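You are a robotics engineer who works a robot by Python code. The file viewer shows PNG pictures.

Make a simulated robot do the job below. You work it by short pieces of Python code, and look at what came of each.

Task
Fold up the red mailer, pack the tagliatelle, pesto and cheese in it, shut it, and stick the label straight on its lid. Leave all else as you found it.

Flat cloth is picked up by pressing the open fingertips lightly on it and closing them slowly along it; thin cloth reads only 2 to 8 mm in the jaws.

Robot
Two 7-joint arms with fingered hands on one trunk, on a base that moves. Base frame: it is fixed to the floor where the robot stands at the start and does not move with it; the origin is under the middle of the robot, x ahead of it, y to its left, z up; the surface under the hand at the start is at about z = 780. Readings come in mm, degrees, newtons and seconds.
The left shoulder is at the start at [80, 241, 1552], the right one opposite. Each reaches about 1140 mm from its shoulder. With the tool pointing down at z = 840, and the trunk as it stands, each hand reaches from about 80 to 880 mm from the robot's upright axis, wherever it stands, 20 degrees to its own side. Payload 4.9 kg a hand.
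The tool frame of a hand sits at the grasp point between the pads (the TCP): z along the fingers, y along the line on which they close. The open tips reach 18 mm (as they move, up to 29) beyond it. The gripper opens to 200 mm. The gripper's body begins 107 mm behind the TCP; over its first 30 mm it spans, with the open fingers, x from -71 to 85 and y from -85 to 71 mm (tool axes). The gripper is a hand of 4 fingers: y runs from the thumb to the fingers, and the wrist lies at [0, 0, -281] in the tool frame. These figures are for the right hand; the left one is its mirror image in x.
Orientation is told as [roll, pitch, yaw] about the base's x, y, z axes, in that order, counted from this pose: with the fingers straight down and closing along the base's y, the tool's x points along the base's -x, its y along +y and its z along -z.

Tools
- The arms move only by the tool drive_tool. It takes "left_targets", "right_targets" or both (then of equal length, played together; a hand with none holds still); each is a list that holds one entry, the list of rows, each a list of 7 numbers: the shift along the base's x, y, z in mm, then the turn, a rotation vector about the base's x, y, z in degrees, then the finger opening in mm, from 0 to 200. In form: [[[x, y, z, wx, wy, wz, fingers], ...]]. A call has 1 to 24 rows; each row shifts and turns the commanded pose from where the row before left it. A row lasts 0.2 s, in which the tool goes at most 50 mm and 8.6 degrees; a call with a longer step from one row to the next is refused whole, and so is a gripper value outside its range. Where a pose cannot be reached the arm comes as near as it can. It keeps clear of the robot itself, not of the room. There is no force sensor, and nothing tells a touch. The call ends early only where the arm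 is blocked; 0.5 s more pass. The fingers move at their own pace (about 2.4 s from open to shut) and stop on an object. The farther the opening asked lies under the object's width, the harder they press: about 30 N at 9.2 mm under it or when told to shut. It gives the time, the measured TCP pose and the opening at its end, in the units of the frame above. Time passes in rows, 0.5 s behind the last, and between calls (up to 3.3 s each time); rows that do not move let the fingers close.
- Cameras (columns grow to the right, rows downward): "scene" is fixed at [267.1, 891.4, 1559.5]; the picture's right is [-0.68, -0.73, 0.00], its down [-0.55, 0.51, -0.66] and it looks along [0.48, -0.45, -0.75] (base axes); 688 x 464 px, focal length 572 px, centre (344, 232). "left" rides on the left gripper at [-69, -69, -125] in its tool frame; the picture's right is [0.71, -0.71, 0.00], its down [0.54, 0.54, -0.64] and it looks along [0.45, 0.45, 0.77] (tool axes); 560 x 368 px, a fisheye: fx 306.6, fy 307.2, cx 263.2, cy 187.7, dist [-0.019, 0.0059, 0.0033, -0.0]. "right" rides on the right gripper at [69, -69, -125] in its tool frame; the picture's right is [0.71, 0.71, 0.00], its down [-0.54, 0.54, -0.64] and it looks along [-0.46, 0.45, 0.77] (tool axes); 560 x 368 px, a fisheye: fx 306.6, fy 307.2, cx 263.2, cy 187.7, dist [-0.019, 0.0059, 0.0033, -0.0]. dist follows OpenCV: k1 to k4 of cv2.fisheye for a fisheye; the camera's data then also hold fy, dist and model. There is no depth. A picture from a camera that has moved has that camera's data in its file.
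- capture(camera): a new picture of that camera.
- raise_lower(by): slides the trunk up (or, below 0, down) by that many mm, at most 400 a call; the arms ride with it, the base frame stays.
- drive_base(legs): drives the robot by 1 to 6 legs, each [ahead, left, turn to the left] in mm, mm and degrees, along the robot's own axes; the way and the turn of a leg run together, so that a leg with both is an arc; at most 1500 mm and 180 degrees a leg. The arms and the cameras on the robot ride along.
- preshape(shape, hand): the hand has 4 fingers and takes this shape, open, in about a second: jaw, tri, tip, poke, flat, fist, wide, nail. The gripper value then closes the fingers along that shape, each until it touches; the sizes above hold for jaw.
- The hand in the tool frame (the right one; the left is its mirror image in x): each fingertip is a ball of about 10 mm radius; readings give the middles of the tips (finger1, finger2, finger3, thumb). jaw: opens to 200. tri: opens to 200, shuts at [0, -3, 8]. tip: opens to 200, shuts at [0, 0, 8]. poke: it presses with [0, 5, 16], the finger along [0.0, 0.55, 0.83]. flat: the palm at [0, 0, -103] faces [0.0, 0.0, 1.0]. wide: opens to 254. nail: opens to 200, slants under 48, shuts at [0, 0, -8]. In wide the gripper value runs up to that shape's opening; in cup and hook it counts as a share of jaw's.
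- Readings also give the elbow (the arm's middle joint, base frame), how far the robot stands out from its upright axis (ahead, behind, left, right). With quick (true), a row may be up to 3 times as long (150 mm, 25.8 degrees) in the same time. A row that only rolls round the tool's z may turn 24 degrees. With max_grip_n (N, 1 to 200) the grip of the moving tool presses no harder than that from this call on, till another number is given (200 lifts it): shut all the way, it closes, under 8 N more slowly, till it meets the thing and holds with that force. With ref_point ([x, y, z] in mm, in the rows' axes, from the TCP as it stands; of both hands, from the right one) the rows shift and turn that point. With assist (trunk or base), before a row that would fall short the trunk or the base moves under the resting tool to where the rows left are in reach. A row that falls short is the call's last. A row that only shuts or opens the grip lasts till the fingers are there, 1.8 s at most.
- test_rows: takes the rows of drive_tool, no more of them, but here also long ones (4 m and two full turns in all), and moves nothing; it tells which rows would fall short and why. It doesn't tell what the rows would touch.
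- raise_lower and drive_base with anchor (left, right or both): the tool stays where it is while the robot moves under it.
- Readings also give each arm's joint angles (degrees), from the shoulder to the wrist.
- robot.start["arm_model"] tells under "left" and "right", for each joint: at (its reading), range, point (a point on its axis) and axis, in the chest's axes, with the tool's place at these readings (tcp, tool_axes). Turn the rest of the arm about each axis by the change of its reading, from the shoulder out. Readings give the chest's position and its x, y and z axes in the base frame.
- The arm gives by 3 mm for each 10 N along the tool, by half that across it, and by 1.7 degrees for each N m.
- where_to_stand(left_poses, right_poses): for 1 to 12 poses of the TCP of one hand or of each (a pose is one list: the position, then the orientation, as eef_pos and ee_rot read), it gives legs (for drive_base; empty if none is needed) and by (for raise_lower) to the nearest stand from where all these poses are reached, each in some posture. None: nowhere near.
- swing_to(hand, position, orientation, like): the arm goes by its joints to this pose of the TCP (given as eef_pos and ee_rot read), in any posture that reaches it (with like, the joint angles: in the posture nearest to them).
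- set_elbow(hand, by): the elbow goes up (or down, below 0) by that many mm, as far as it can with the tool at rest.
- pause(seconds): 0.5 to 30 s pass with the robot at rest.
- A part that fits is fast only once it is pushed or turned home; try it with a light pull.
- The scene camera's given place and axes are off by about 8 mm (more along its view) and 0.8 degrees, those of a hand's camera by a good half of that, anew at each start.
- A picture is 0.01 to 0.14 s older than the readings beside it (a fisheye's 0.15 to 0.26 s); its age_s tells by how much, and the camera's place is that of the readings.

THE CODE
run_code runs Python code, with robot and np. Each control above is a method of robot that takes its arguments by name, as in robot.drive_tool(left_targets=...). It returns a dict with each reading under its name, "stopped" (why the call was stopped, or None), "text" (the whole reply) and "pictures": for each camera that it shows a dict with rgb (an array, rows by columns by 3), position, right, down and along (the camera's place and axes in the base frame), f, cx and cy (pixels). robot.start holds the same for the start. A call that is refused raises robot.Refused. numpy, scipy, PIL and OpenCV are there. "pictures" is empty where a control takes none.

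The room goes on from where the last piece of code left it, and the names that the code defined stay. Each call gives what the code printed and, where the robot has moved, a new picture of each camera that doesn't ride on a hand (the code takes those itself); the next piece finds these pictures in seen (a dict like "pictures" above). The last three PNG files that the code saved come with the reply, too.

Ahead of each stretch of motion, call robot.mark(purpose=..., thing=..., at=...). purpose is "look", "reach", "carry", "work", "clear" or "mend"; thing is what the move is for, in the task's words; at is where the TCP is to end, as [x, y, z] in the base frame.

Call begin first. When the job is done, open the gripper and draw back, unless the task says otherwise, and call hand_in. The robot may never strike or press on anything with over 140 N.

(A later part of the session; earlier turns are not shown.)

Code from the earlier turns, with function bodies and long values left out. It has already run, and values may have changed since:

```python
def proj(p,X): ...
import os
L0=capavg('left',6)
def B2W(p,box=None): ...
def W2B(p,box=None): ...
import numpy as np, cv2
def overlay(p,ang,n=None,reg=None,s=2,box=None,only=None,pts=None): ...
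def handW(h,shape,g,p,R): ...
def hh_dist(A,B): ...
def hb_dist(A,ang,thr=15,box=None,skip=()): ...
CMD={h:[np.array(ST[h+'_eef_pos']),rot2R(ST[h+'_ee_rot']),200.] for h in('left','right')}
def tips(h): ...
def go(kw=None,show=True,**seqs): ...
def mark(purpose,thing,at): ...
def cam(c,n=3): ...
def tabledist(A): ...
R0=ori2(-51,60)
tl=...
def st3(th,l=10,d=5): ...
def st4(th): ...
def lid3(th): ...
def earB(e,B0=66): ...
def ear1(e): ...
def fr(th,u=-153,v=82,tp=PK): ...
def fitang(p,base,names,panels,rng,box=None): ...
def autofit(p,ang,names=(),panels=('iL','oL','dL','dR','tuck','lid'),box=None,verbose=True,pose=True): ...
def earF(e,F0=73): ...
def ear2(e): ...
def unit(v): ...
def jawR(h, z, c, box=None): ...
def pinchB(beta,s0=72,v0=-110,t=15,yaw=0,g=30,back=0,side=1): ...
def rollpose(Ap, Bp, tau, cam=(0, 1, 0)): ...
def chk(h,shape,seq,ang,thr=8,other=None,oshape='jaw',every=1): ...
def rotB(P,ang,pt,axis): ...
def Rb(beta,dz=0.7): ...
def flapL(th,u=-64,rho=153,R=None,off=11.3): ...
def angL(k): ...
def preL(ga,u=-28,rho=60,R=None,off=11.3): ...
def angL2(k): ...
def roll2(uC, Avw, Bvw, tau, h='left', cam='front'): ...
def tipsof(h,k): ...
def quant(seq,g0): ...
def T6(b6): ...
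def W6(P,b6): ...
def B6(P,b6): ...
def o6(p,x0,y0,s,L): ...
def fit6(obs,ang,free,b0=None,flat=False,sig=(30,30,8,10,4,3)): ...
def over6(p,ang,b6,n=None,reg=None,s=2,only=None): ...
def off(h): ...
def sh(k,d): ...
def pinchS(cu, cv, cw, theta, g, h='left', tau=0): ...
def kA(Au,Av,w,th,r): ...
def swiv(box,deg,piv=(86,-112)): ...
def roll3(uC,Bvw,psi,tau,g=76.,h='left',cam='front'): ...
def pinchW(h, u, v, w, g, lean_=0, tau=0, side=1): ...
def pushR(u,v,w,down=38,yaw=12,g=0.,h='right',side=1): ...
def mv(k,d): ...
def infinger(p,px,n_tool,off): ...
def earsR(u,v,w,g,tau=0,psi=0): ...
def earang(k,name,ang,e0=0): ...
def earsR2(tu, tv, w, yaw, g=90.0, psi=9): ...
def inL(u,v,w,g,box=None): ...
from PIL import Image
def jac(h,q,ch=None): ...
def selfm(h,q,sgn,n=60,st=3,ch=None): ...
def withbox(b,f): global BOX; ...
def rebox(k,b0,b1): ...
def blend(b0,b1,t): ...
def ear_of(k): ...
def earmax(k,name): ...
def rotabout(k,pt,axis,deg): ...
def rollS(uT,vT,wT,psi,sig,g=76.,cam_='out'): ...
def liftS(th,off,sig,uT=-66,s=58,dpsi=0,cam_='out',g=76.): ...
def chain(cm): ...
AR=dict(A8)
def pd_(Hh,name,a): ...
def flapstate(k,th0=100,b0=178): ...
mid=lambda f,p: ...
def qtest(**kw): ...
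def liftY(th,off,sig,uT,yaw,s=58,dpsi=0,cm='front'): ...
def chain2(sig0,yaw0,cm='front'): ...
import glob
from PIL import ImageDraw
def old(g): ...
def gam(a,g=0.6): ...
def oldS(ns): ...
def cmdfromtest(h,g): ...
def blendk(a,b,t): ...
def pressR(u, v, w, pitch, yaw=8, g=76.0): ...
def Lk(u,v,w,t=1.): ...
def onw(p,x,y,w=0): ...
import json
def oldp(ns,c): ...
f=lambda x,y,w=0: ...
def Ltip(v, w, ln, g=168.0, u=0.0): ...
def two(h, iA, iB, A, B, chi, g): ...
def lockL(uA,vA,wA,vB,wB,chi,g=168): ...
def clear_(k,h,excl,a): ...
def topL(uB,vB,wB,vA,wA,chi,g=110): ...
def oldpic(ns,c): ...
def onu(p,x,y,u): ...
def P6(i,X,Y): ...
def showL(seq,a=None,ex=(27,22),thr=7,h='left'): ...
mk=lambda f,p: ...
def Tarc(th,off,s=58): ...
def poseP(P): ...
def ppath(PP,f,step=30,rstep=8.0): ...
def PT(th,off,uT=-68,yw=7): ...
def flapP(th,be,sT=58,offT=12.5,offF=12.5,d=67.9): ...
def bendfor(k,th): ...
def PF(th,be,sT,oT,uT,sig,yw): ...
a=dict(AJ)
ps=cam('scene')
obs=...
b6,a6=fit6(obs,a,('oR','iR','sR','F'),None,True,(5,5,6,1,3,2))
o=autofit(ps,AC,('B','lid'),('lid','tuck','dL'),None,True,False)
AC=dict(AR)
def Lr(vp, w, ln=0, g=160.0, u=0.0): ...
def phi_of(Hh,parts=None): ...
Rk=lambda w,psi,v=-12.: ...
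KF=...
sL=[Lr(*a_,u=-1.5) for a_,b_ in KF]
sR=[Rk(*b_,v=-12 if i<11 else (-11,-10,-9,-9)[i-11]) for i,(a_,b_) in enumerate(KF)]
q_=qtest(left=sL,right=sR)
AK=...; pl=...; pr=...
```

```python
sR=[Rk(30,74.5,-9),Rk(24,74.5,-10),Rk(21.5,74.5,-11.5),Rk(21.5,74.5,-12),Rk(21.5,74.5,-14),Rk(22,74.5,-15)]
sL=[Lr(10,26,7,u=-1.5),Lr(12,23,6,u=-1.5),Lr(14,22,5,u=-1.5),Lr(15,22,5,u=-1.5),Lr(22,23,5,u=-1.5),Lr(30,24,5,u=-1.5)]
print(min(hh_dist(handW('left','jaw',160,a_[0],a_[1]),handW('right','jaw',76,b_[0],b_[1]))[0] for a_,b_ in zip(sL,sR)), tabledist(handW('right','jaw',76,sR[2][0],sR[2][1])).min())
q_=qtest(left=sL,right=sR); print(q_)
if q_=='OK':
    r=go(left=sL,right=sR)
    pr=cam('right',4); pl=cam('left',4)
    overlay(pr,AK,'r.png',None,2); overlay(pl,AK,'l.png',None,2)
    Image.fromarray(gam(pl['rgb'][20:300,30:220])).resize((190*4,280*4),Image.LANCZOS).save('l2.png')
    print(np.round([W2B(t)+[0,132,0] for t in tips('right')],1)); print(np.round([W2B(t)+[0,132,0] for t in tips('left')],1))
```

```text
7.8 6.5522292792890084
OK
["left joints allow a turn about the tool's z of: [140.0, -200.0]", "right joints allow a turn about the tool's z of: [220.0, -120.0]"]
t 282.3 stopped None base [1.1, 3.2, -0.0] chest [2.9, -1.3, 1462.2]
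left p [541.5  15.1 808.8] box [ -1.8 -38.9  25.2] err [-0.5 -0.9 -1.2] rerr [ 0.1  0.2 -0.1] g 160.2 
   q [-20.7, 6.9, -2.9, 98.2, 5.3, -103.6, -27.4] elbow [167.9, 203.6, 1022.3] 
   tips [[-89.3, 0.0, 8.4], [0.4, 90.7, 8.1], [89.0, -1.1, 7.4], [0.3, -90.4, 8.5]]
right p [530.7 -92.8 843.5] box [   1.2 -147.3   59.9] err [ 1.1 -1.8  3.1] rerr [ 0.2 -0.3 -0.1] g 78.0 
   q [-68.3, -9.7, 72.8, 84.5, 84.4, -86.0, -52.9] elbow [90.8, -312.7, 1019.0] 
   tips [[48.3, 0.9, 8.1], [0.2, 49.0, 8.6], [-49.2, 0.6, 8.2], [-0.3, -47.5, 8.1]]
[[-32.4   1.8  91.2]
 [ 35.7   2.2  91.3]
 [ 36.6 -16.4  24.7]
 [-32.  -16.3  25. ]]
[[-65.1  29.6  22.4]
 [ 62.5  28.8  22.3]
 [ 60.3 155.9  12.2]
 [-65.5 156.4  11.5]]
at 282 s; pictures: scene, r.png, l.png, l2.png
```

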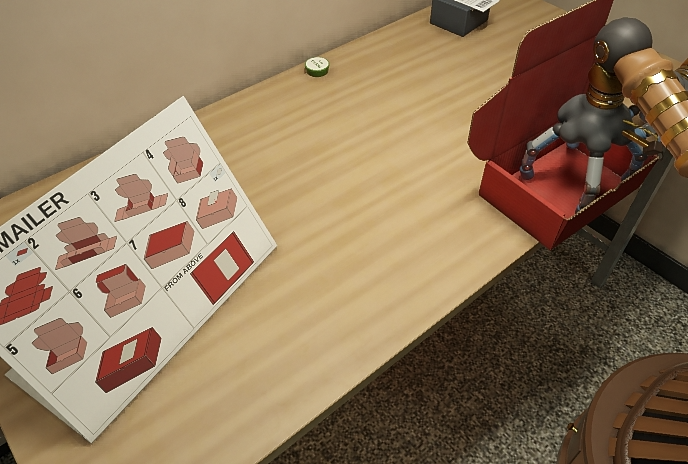

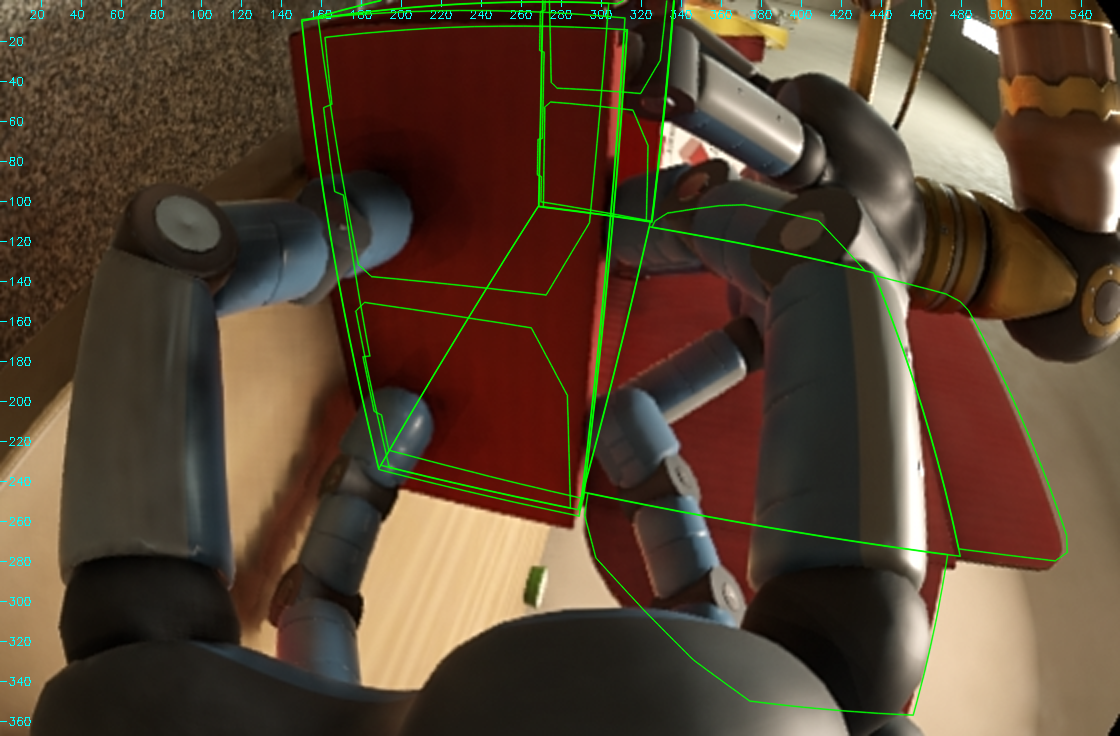

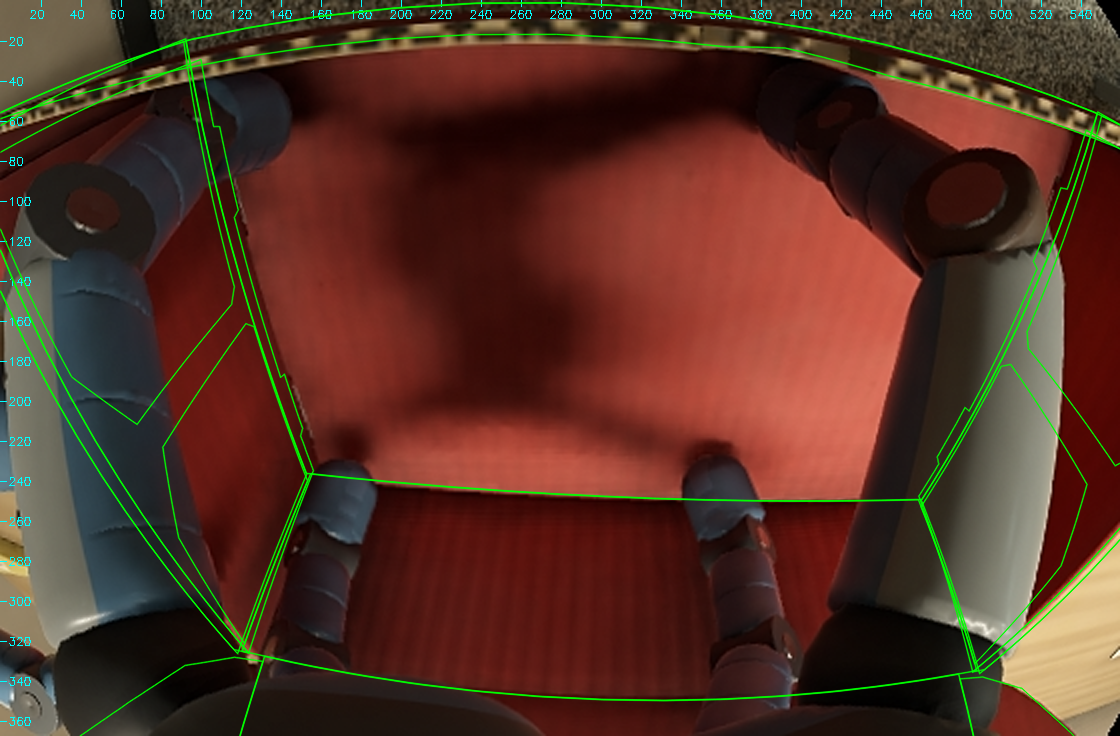

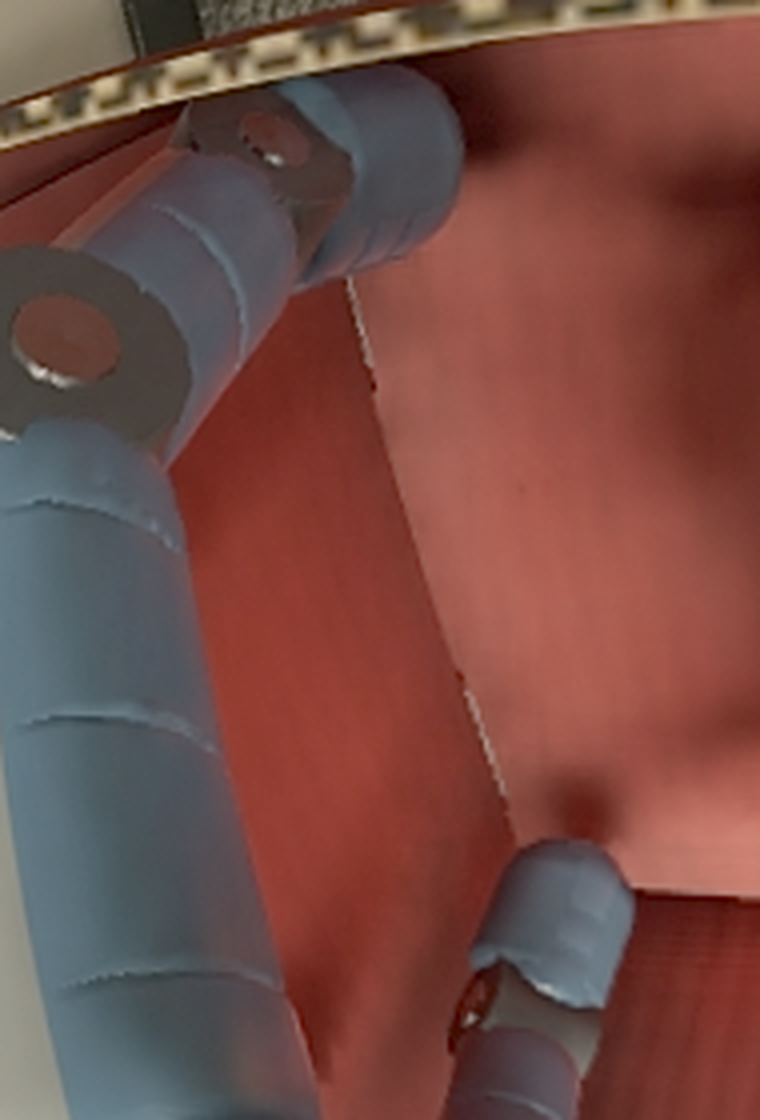

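```python
old_=pl
kk=Rk(17,72.5,-15)
print(tabledist(handW('right','jaw',76,kk[0],kk[1])).min(), tipsof('right',kk).round(1).tolist())
r=go(right=[Rk(19,73.5,-15),kk,kk])
pl=cam('left',6)
print(np.round([W2B(t)+[0,132,0] for t in tips('right')],1))
Image.fromarray(np.hstack([gam(old_['rgb'][80:240,100:180]),gam(pl['rgb'][80:240,100:180])])).resize((160*7,160*7),Image.BICUBIC).save('l2.png')
```

```text
2.891105709627368 [[-34.0, -126.6, 81.7], [33.9, -126.6, 81.7], [33.9, -147.0, 17.0], [-34.0, -147.0, 17.0]]
["right joints allow a turn about the tool's z of: [220.0, -120.0]"]
t 283.4 stopped None base [1.1, 3.2, -0.0] chest [3.9, -2.9, 1462.5]
left p [541.5  15.2 808.7] box [ -1.9 -38.8  25.1] err [-0.5 -0.8 -1.3] rerr [ 0.1  0.2 -0.1] g 160.0 
   q [-20.7, 6.9, -2.9, 98.1, 5.3, -103.6, -27.4] elbow [167.9, 203.6, 1022.3] 
   tips [[-89.3, 0.0, 8.4], [0.4, 90.7, 8.1], [89.0, -1.1, 7.4], [0.3, -90.4, 8.5]]
right p [531.8 -90.8 841.5] box [   2.1 -145.1   57.9] err [ 2.  -1.   6.1] rerr [ 0.8 -0.4 -0.4] g 76.7 
   q [-68.2, -10.0, 71.9, 85.3, 83.4, -85.0, -51.8] elbow [91.9, -318.8, 1018.5] 
   tips [[49.7, 1.5, 8.7], [2.5, 49.5, 8.1], [-47.3, -0.2, 7.6], [-0.3, -47.5, 8.1]]
[[-32.    5.8  89.9]
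 [ 35.3   4.9  91. ]
 [ 35.5 -15.7  23.7]
 [-31.1 -14.8  23. ]]
at 283 s; pictures: scene, l2.png
```

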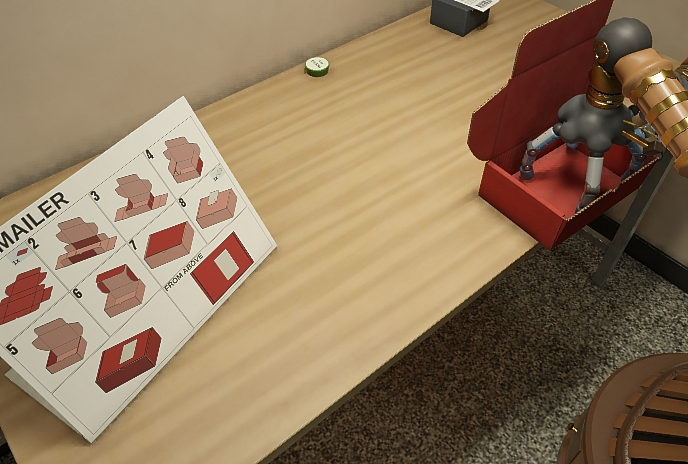

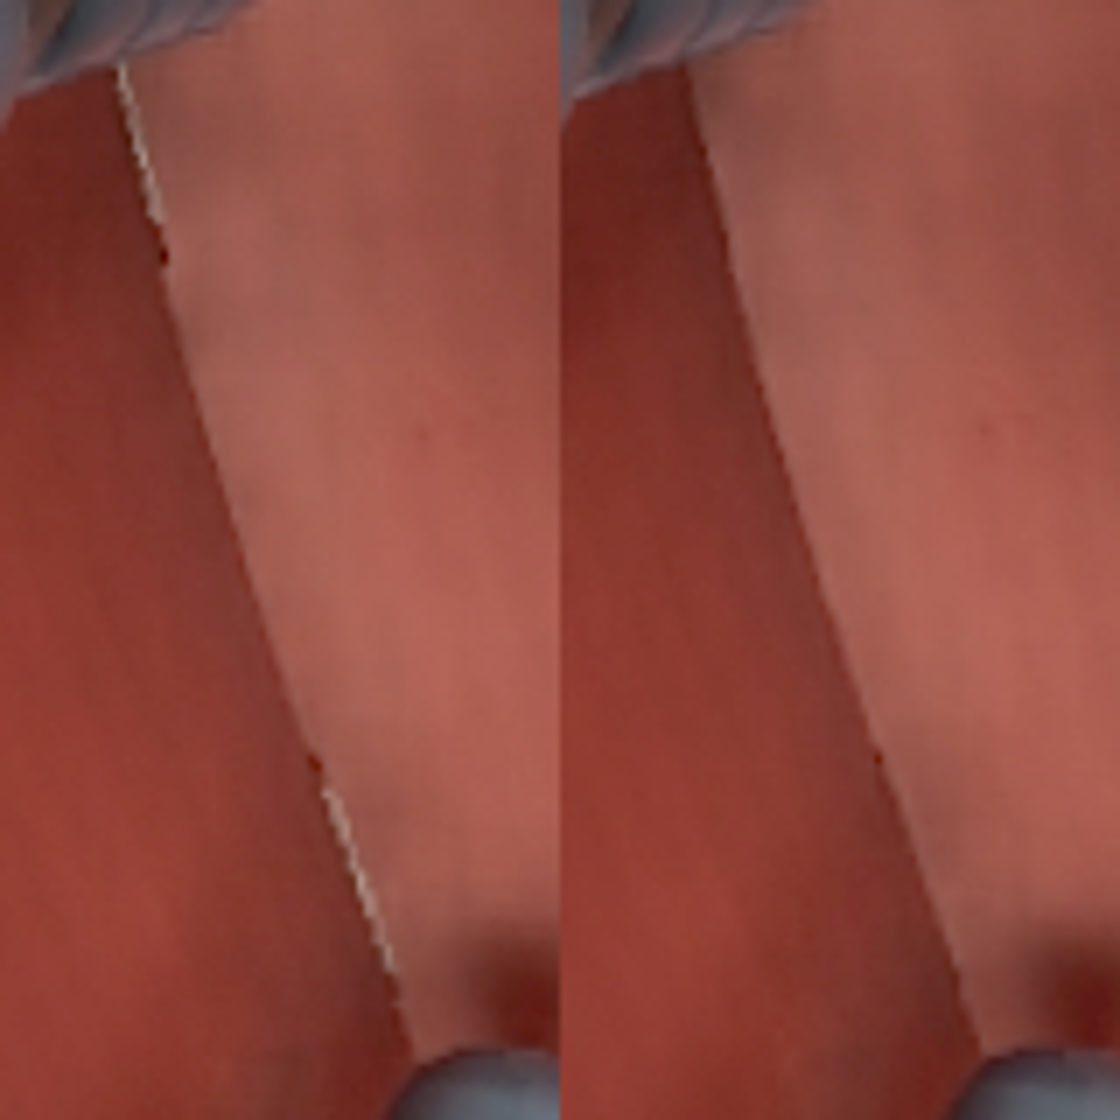

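```python
pr=cam('right',6)
im=Image.fromarray(gam(pr['rgb'][0:110,320:440],0.8)).resize((120*8,110*8),Image.BICUBIC).rotate(90,expand=True); im.save('a.png')
Image.fromarray(gam(L0['rgb'],0.9)).resize((1120,736),Image.LANCZOS).save('b.png')
fs=sorted(glob.glob('pics/*.png'),key=lambda f:int(os.path.basename(f).split('_')[0]))
sel=[f for f in fs if ('left' in f or 'right' in f) and int(os.path.basename(f).split('_')[0])<565]
grp=[]
for f in sel:
    n=int(os.path.basename(f).split('_')[0]); c=os.path.basename(f).split('_')[1][:-4]
    if grp and grp[-1][1]==c and n-grp[-1][0][-1]==1: grp[-1][0].append(n)
    else: grp.append([[n],c])
cands=[]
for g in grp:
    d=json.load(open('pics/%03d_%s.json'%(g[0][0],g[1])))
    if 'along' not in d: continue
    v=np.array([700,1400,850.])-np.array(d['position']); v/=np.linalg.norm(v); a_=np.degrees(np.arccos(v@np.array(d['along'])))
    if a_<55: cands.append(g)
print([(g[0][0],g[1]) for g in cands])
sheet=Image.new('RGB',(4*336,221*((len(cands)+3)//4)))
for i,g in enumerate(cands):
    im=Image.fromarray(old(g)).resize((336,221)); ImageDraw.Draw(im).text((4,4),'%d %s'%(g[0][0],g[1]),fill=(0,255,0)); sheet.paste(im,((i%4)*336,(i//4)*221))
sheet.save('c.png')
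```

```text
[(0, 'left'), (0, 'right'), (3, 'left'), (4, 'right'), (17, 'right'), (23, 'left'), (36, 'right'), (47, 'right'), (87, 'right'), (100, 'right'), (107, 'right'), (117, 'right'), (131, 'left'), (134, 'right'), (143, 'left'), (146, 'right'), (154, 'left'), (163, 'left'), (178, 'right'), (198, 'right'), (252, 'right'), (265, 'right'), (293, 'right'), (302, 'left'), (304, 'right'), (314, 'right'), (340, 'right'), (356, 'right'), (372, 'right'), (383, 'right'), (396, 'right'), (407, 'right'), (418, 'right'), (432, 'right'), (445, 'right'), (456, 'right'), (467, 'right'), (477, 'right'), (488, 'right'), (499, 'right'), (510, 'right'), (521, 'right'), (532, 'right'), (545, 'right'), (556, 'right')]
at 283 s; pictures: a.png, b.png
```

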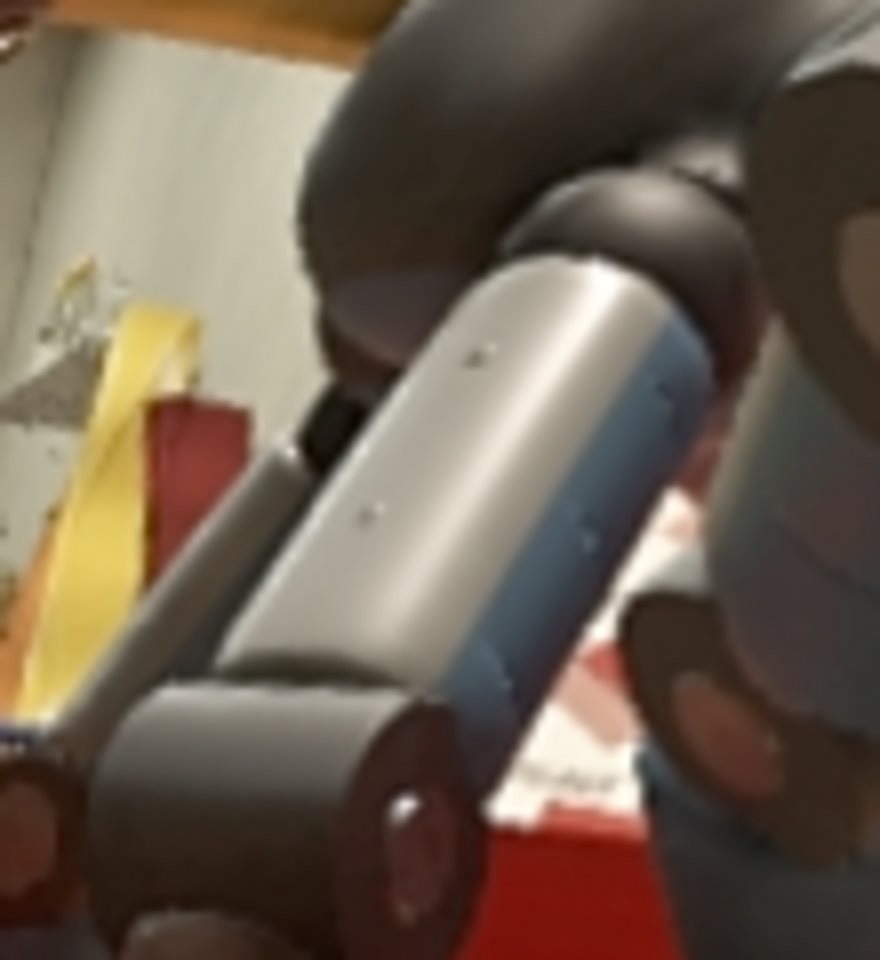

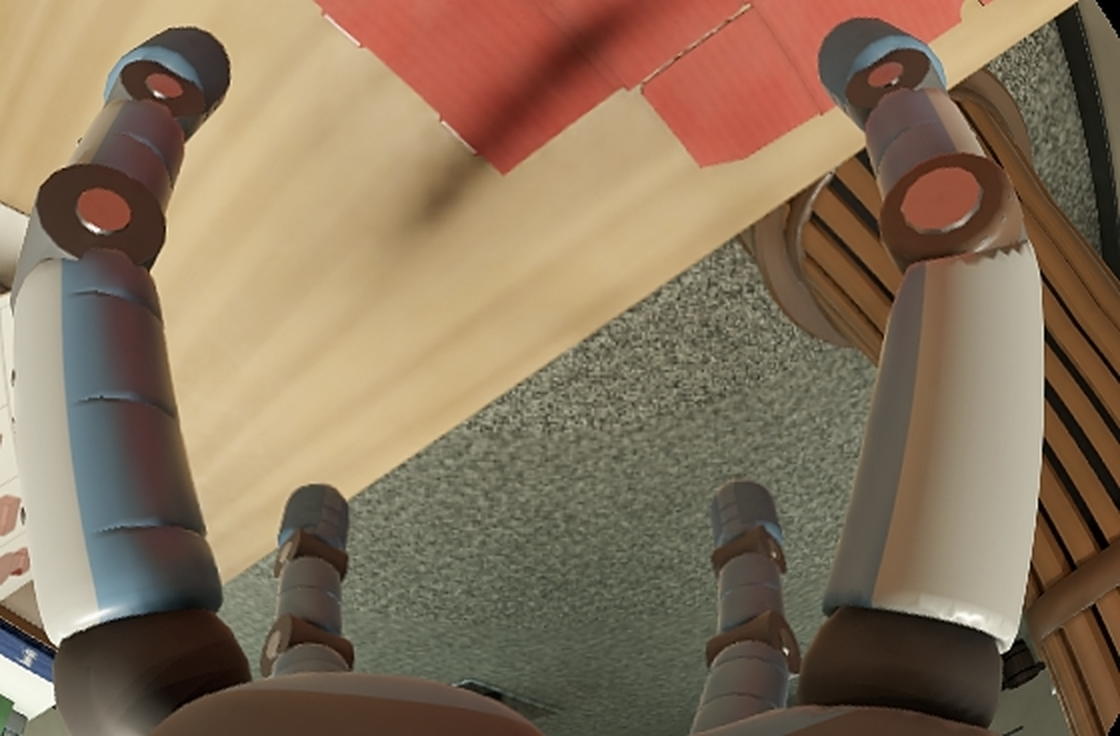

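```python
sel=[f for f in fs if ('left' in f or 'right' in f)]
grp=[]
for f in sel:
    n=int(os.path.basename(f).split('_')[0]); c=os.path.basename(f).split('_')[1][:-4]
    if grp and grp[-1][1]==c and n-grp[-1][0][-1]==1: grp[-1][0].append(n)
    else: grp.append([[n],c])
tg=np.array([1000,640,800.]); tiles=[]
for g in grp:
    try: p=oldpic(g[0][-3:],g[1])
    except Exception as e: continue
    v=tg-np.array(p['position']); v/=np.linalg.norm(v)
    if v@np.array(p['along'])<0.3: continue
    x,y=np.ravel(proj(p,tg))[:2]
    if 5<x<555 and 5<y<363:
        sub=np.pad(p['rgb'],((50,50),(50,50),(0,0)))[int(y):int(y)+100,int(x):int(x)+100].astype(int)
        blue=((sub[...,2]>sub[...,0]+25)&(sub[...,1]<sub[...,2]-18)&(sub[...,0]<70)).sum()
        tiles.append((g[0][0],g[1],blue,sub.astype(np.uint8)))
print([(t[0],t[1],int(t[2])) for t in tiles])
tiles=tiles[-60:]
sheet=Image.new('RGB',(10*150,150*((len(tiles)+9)//10)))
for i,t in enumerate(tiles):
    im=Image.fromarray(t[3]).resize((150,150),Image.LANCZOS); ImageDraw.Draw(im).text((4,4),'%d %s'%(t[0],t[1]),fill=(0,255,0)); sheet.paste(im,((i%10)*150,(i//10)*150))
sheet.save('a.png')
```

```text
[(0, 'right', 0), (4, 'right', 0), (17, 'right', 0), (84, 'left', 0), (131, 'left', 0), (143, 'left', 0), (154, 'left', 0), (163, 'left', 0), (178, 'right', 19), (198, 'right', 0), (252, 'right', 28), (265, 'right', 30), (290, 'left', 0), (293, 'right', 0), (302, 'left', 0), (312, 'left', 0), (323, 'left', 0), (353, 'left', 0), (356, 'right', 0), (369, 'left', 0), (372, 'right', 0), (383, 'right', 0), (396, 'right', 0), (407, 'right', 0), (418, 'right', 0), (432, 'right', 0), (445, 'right', 0), (453, 'left', 0), (456, 'right', 0), (460, 'left', 0), (467, 'right', 0), (474, 'left', 0), (477, 'right', 0), (485, 'left', 0), (488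, 'right', 0), (496, 'left', 0), (499, 'right', 0), (507, 'left', 0), (510, 'right', 0), (518, 'left', 0), (521, 'right', 0), (532, 'right', 0), (545, 'right', 0), (556, 'right', 0), (569, 'right', 0), (577, 'left', 0), (580, 'right', 0), (590, 'left', 0), (683, 'left', 17), (694, 'left', 18), (704, 'left', 16), (729, 'left', 94), (786, 'left', 90), (804, 'left', 116), (810, 'left', 99), (819, 'left', 102), (827, 'left', 108), (849, 'left', 0), (857, 'left', 0), (869, 'left', 0), (875, 'left', 0), (883, 'left', 6), (890, 'left', 4), (902, 'left', 0), (912, 'left', 0), (934, 'left', 76), (954, 'left', 49), (972, 'left', 54), (999, 'left', 77), (1006, 'right', 0), (1011, 'left', 62), (1020, 'right', 0), (1031, 'right', 0), (1048, 'right', 0)]
at 283 s; pictures: a.png
```

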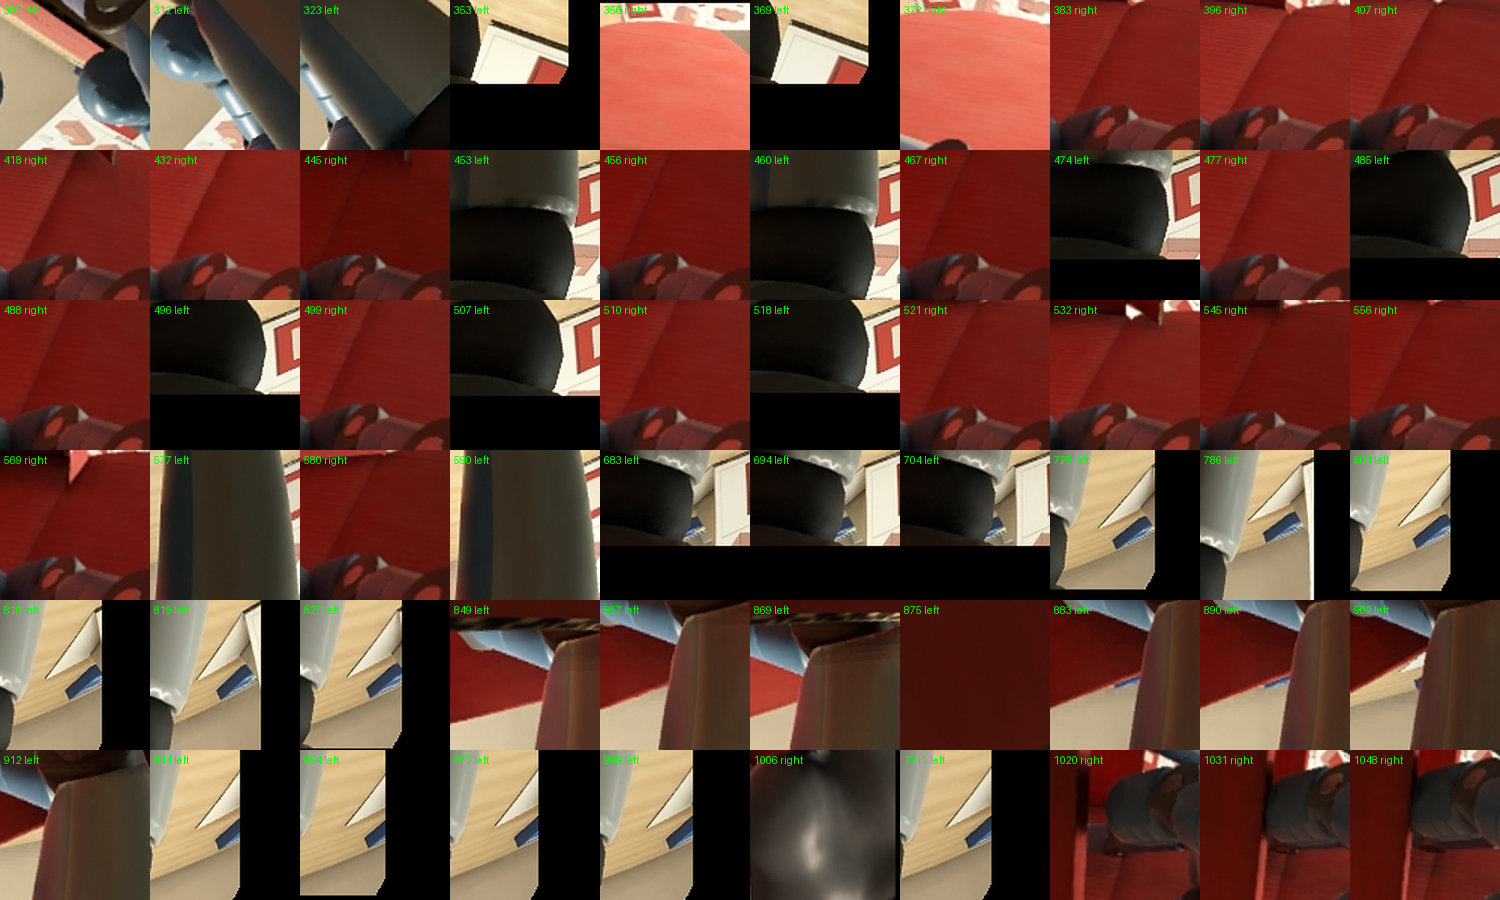

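```python
def lookat(p,tg,fov=25,W_=700,H_=420):
    o=np.array(p['position'],float); z=unit(np.array(tg,float)-o); x=unit(np.cross(z,[0,0,1.])); y=np.cross(z,x); f=W_/2/np.tan(np.radians(fov/2))
    X,Y=np.meshgrid(np.arange(W_)-W_/2,np.arange(H_)-H_/2); D=z+X[...,None]/f*x+Y[...,None]/f*y
    uv=np.asarray(proj(p,(o+D.reshape(-1,3)*500)))
    if uv.shape[0]!=W_*H_: uv=uv.T
    im=cv2.remap(p['rgb'],uv[:,0].reshape(H_,W_).astype(np.float32),uv[:,1].reshape(H_,W_).astype(np.float32),cv2.INTER_CUBIC)
    return im,(lambda X,Y,o=o,x=x,y=y,z=z,f=f:(o,unit(z+(X-W_/2)/f*x+(Y-H_/2)/f*y)))
G={g[0][0]:g for g in grp}
VV=[lookat(oldpic(G[n][0][-3:],G[n][1]),(1080,720,810),22) for n in (819,786,683,178,252,265)]
Image.fromarray(np.vstack([np.hstack([VV[i][0],VV[i+1][0]]) for i in (0,2,4)])).save('a.png')
```

```text
at 283 s; pictures: a.png
```

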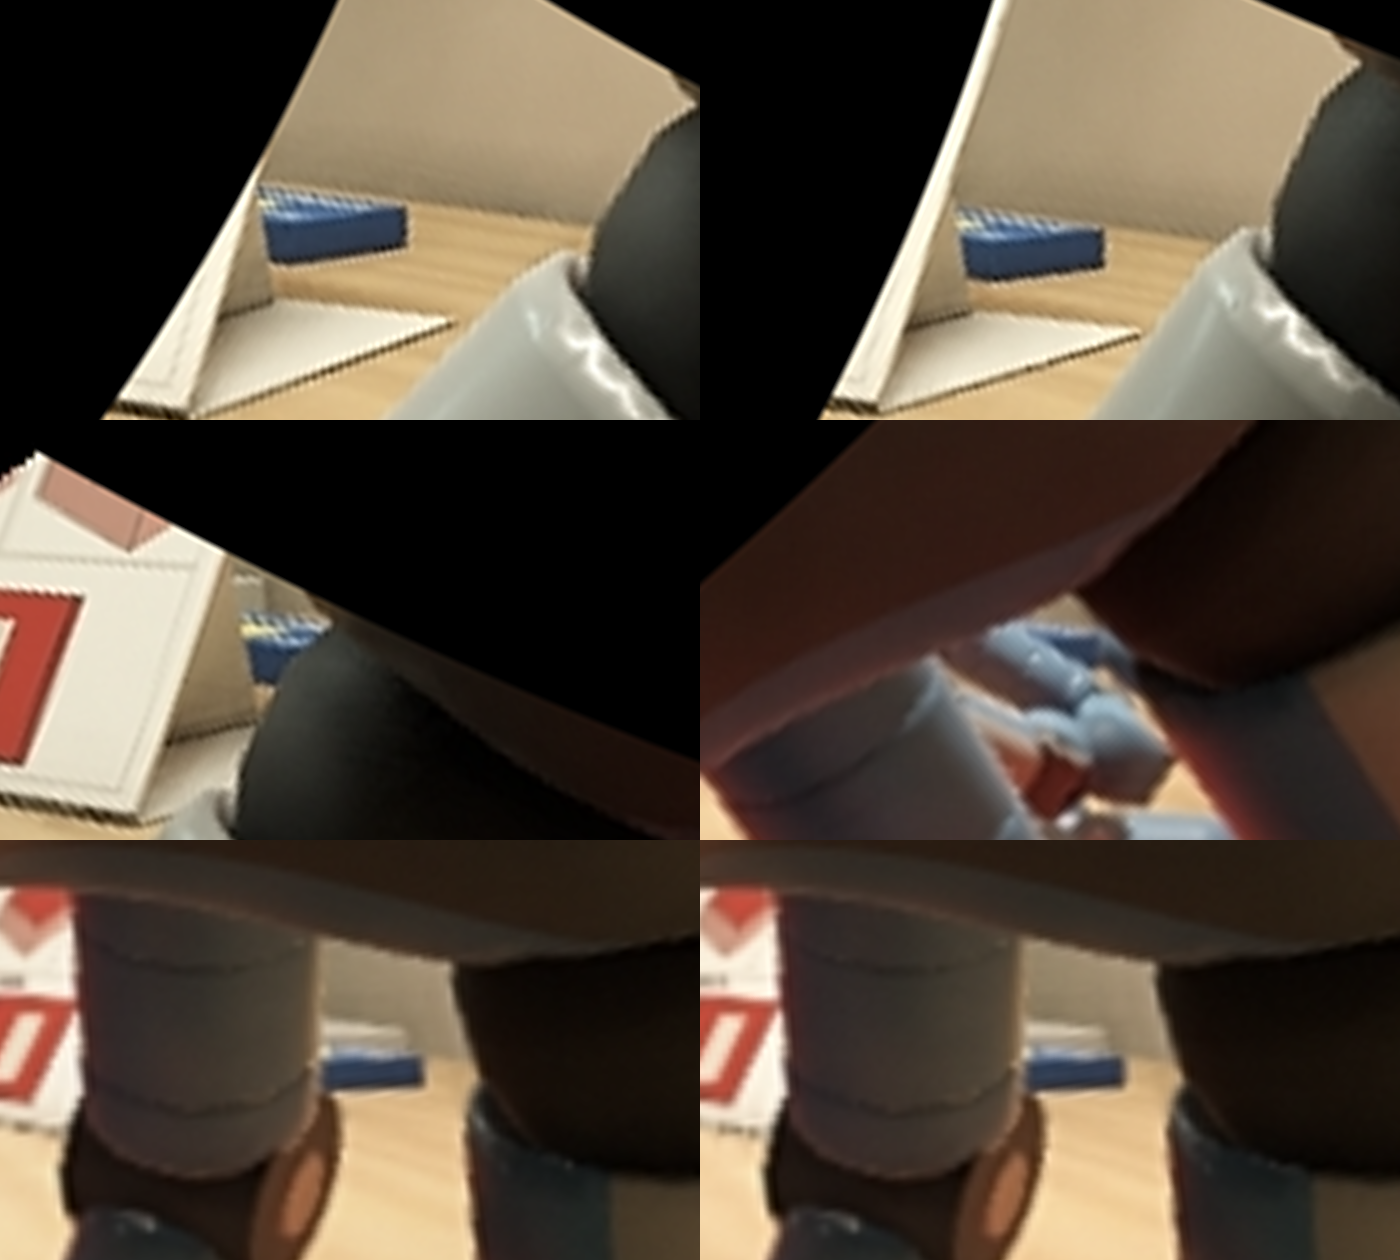

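```python
def tri(rays):
    A_=np.zeros((3,3)); b_=np.zeros(3)
    for o,d in rays: M_=np.eye(3)-np.outer(d,d); A_+=M_; b_+=M_@o
    X=np.linalg.solve(A_,b_); return X.round(),[round(float(np.linalg.norm(np.cross(X-o,d))),1) for o,d in rays]
def hit(r_,z): o,d=r_; return (o+d*(z-o[2])/d[2]).round()
print('right bottom',tri([VV[0][1](408,246),VV[1][1](403,264),VV[4][1](423,246)]),hit(VV[0][1](408,246),781.3),hit(VV[4][1](423,246),781.3))
print('right top',tri([VV[0][1](406,207),VV[1][1](403,227),VV[4][1](421,215)]))
print('near bottom',hit(VV[0][1](272,265),781.3),hit(VV[1][1](270,282),781.3))
print('stand corner',hit(VV[0][1](456,323),782),'stand rear',hit(VV[0][1](274,300),782),'front',hit(VV[0][1](190,415),782),'strut',hit(VV[0][1](218,318),782))
ps=cam('scene'); overlay(ps,AK,'s.png',(0,0,688,464),2)
for X in [(1130,770,812),(1180,770,812),(1160,900,812),(1100,950,812)]: print(X,np.ravel(proj(ps,np.array(X,float))).round())
```

```text
right bottom (array([1154.,  751.,  777.]), [3.7, 6.5, 2.8]) [1150.  745.  781.] [1145.  732.  781.]
right top (array([1151.,  749.,  799.]), [3.3, 7.0, 3.7])
near bottom [1057.  752.  781.] [1014.  708.  781.]
stand corner [1007.  587.  782.] stand rear [990. 679. 782.] front [828. 548. 782.] strut [945. 666. 782.]
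(1130, 770, 812) [ 66. 210.]
(1180, 770, 812) [ 53. 195.]
(1160, 900, 812) [-13. 238.]
(1100, 950, 812) [-30. 274.]
at 283 s; pictures: s.png
```

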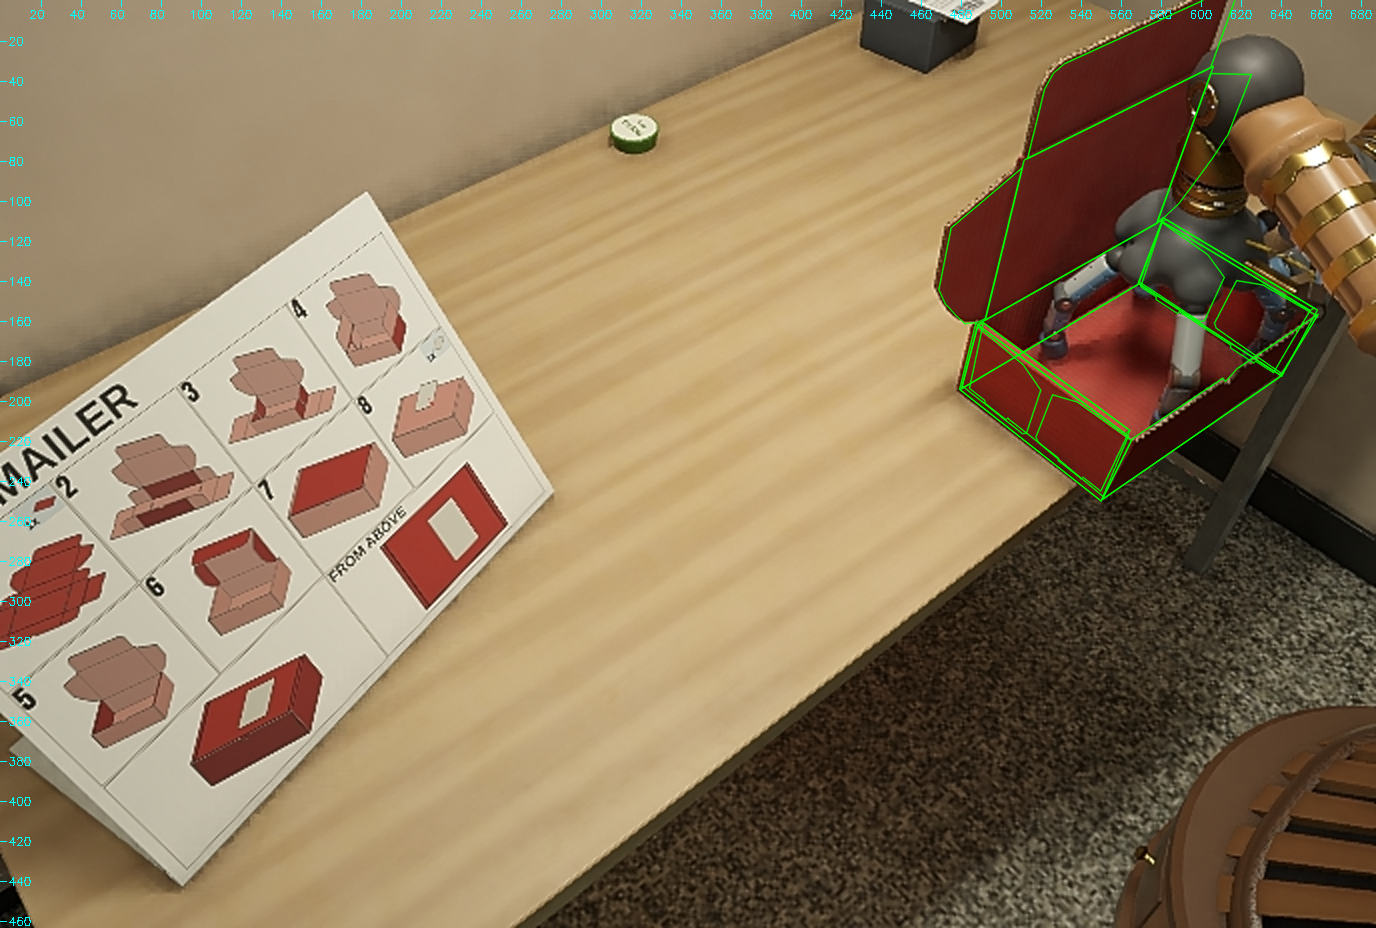

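```python
pL0=oldpic([3],'left') if os.path.exists('pics/003_left.png') else L0
V0=lookat(L0,(0,0,600),80,700,700); V1=lookat(R0,(0,0,600),80,700,700)
Image.fromarray(np.hstack([gam(V0[0],0.8),gam(V1[0],0.8)])).save('a.png')
V2=lookat(oldpic(G[max(n for n in G if G[n][1]=='right' and 935<n<948)][0][-3:],'right'),(800,0,400),120,1000,600)
Image.fromarray(gam(V2[0],0.7)).save('b.png')
cand=[n for n in G if G[n][1]=='left' and n in (566,577,590,290,302,312,323,143,154,163,131)]
tl=[lookat(oldpic(G[n][0][-3:],'left'),(500,1100,500),90,460,340)[0] for n in cand[:9]]
while len(tl)<9: tl.append(np.zeros_like(tl[0]))
Image.fromarray(gam(np.vstack([np.hstack(tl[i:i+3]) for i in (0,3,6)]),0.8)).save('c.png')
```

```text
Traceback (most recent call last):
  File "code208", line 2, in <module>
    V0=lookat(L0,(0,0,600),80,700,700); V1=lookat(R0,(0,0,600),80,700,700)
                                           ~~~~~~^^^^^^^^^^^^^^^^^^^^^^^^^
  File "code206", line 2, in lookat
    o=np.array(p['position'],float); z=unit(np.array(tg,float)-o); x=unit(np.cross(z,[0,0,1.])); y=np.cross(z,x); f=W_/2/np.tan(np.radians(fov/2))
               ~^^^^^^^^^^^^
IndexError: only integers, slices (`:`), ellipsis (`...`), numpy.newaxis (`None`) and integer or boolean arrays are valid indices
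at 283 s; pictures: none, as the robot has not moved
```

```python
import inspect
S=cam('scene'); Lp=cam('left'); Rp=cam('right')
from PIL import Image
Image.fromarray(S['rgb']).resize((1376,928),Image.LANCZOS).save('s.png')
Image.fromarray(Lp['rgb']).resize((1120,736),Image.LANCZOS).save('l.png')
Image.fromarray(Rp['rgb']).resize((1120,736),Image.LANCZOS).save('r.png')
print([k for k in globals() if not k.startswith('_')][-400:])
```

```text
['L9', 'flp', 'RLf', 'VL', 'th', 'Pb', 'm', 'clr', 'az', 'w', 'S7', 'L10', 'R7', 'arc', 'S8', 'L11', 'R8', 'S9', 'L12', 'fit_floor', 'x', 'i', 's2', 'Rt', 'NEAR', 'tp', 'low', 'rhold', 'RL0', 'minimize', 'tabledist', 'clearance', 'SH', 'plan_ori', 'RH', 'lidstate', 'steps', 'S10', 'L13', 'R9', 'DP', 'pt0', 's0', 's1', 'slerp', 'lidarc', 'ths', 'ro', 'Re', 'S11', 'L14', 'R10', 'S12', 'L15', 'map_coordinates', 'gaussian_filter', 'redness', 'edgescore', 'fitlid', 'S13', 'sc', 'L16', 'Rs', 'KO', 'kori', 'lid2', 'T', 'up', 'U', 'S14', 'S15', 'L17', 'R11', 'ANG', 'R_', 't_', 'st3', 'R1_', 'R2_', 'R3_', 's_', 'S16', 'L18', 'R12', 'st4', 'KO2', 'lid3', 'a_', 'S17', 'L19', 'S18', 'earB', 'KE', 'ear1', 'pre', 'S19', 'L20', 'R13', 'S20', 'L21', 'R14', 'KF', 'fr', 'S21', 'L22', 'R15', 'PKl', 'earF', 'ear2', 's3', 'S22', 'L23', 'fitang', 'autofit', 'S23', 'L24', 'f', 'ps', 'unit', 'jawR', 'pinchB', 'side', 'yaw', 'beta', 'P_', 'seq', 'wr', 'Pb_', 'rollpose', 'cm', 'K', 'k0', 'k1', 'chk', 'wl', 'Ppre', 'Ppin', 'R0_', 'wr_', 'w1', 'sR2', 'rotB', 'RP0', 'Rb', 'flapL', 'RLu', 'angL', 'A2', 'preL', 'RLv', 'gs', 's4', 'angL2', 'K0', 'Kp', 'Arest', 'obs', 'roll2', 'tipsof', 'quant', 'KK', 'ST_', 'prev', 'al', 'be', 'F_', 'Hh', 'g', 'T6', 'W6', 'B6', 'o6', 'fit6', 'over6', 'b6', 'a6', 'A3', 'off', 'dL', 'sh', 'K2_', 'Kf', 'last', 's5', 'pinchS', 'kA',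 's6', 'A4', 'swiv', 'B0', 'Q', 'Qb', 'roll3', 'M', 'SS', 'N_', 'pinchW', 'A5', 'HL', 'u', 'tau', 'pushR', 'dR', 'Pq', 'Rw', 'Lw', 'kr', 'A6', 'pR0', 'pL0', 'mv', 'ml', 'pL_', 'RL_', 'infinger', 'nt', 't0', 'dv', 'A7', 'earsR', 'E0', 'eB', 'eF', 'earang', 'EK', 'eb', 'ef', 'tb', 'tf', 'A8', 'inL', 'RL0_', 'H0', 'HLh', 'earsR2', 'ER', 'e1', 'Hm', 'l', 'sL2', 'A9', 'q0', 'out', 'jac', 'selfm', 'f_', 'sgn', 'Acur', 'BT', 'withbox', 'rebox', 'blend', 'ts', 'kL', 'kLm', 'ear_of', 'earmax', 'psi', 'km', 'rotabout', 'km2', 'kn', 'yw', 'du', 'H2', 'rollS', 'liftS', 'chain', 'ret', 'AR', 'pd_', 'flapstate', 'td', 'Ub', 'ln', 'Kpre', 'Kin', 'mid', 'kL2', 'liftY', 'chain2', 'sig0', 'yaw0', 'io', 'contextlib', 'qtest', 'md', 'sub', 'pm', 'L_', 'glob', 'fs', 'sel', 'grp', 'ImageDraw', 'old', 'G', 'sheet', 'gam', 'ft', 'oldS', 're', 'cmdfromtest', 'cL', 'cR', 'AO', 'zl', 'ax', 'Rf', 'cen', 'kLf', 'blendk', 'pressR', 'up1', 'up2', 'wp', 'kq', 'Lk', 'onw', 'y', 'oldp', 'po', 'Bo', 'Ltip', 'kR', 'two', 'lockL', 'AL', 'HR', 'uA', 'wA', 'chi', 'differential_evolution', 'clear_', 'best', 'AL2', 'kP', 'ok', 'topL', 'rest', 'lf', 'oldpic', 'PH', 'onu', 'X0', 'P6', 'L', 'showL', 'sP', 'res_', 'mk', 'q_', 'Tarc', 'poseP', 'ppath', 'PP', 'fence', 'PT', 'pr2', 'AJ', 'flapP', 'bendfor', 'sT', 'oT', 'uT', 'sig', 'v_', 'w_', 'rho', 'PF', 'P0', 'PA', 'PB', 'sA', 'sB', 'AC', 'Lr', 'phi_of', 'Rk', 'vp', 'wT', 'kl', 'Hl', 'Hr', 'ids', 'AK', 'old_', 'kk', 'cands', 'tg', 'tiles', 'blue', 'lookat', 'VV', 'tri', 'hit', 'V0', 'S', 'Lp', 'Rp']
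at 283 s; pictures: s.png, l.png, r.png
```

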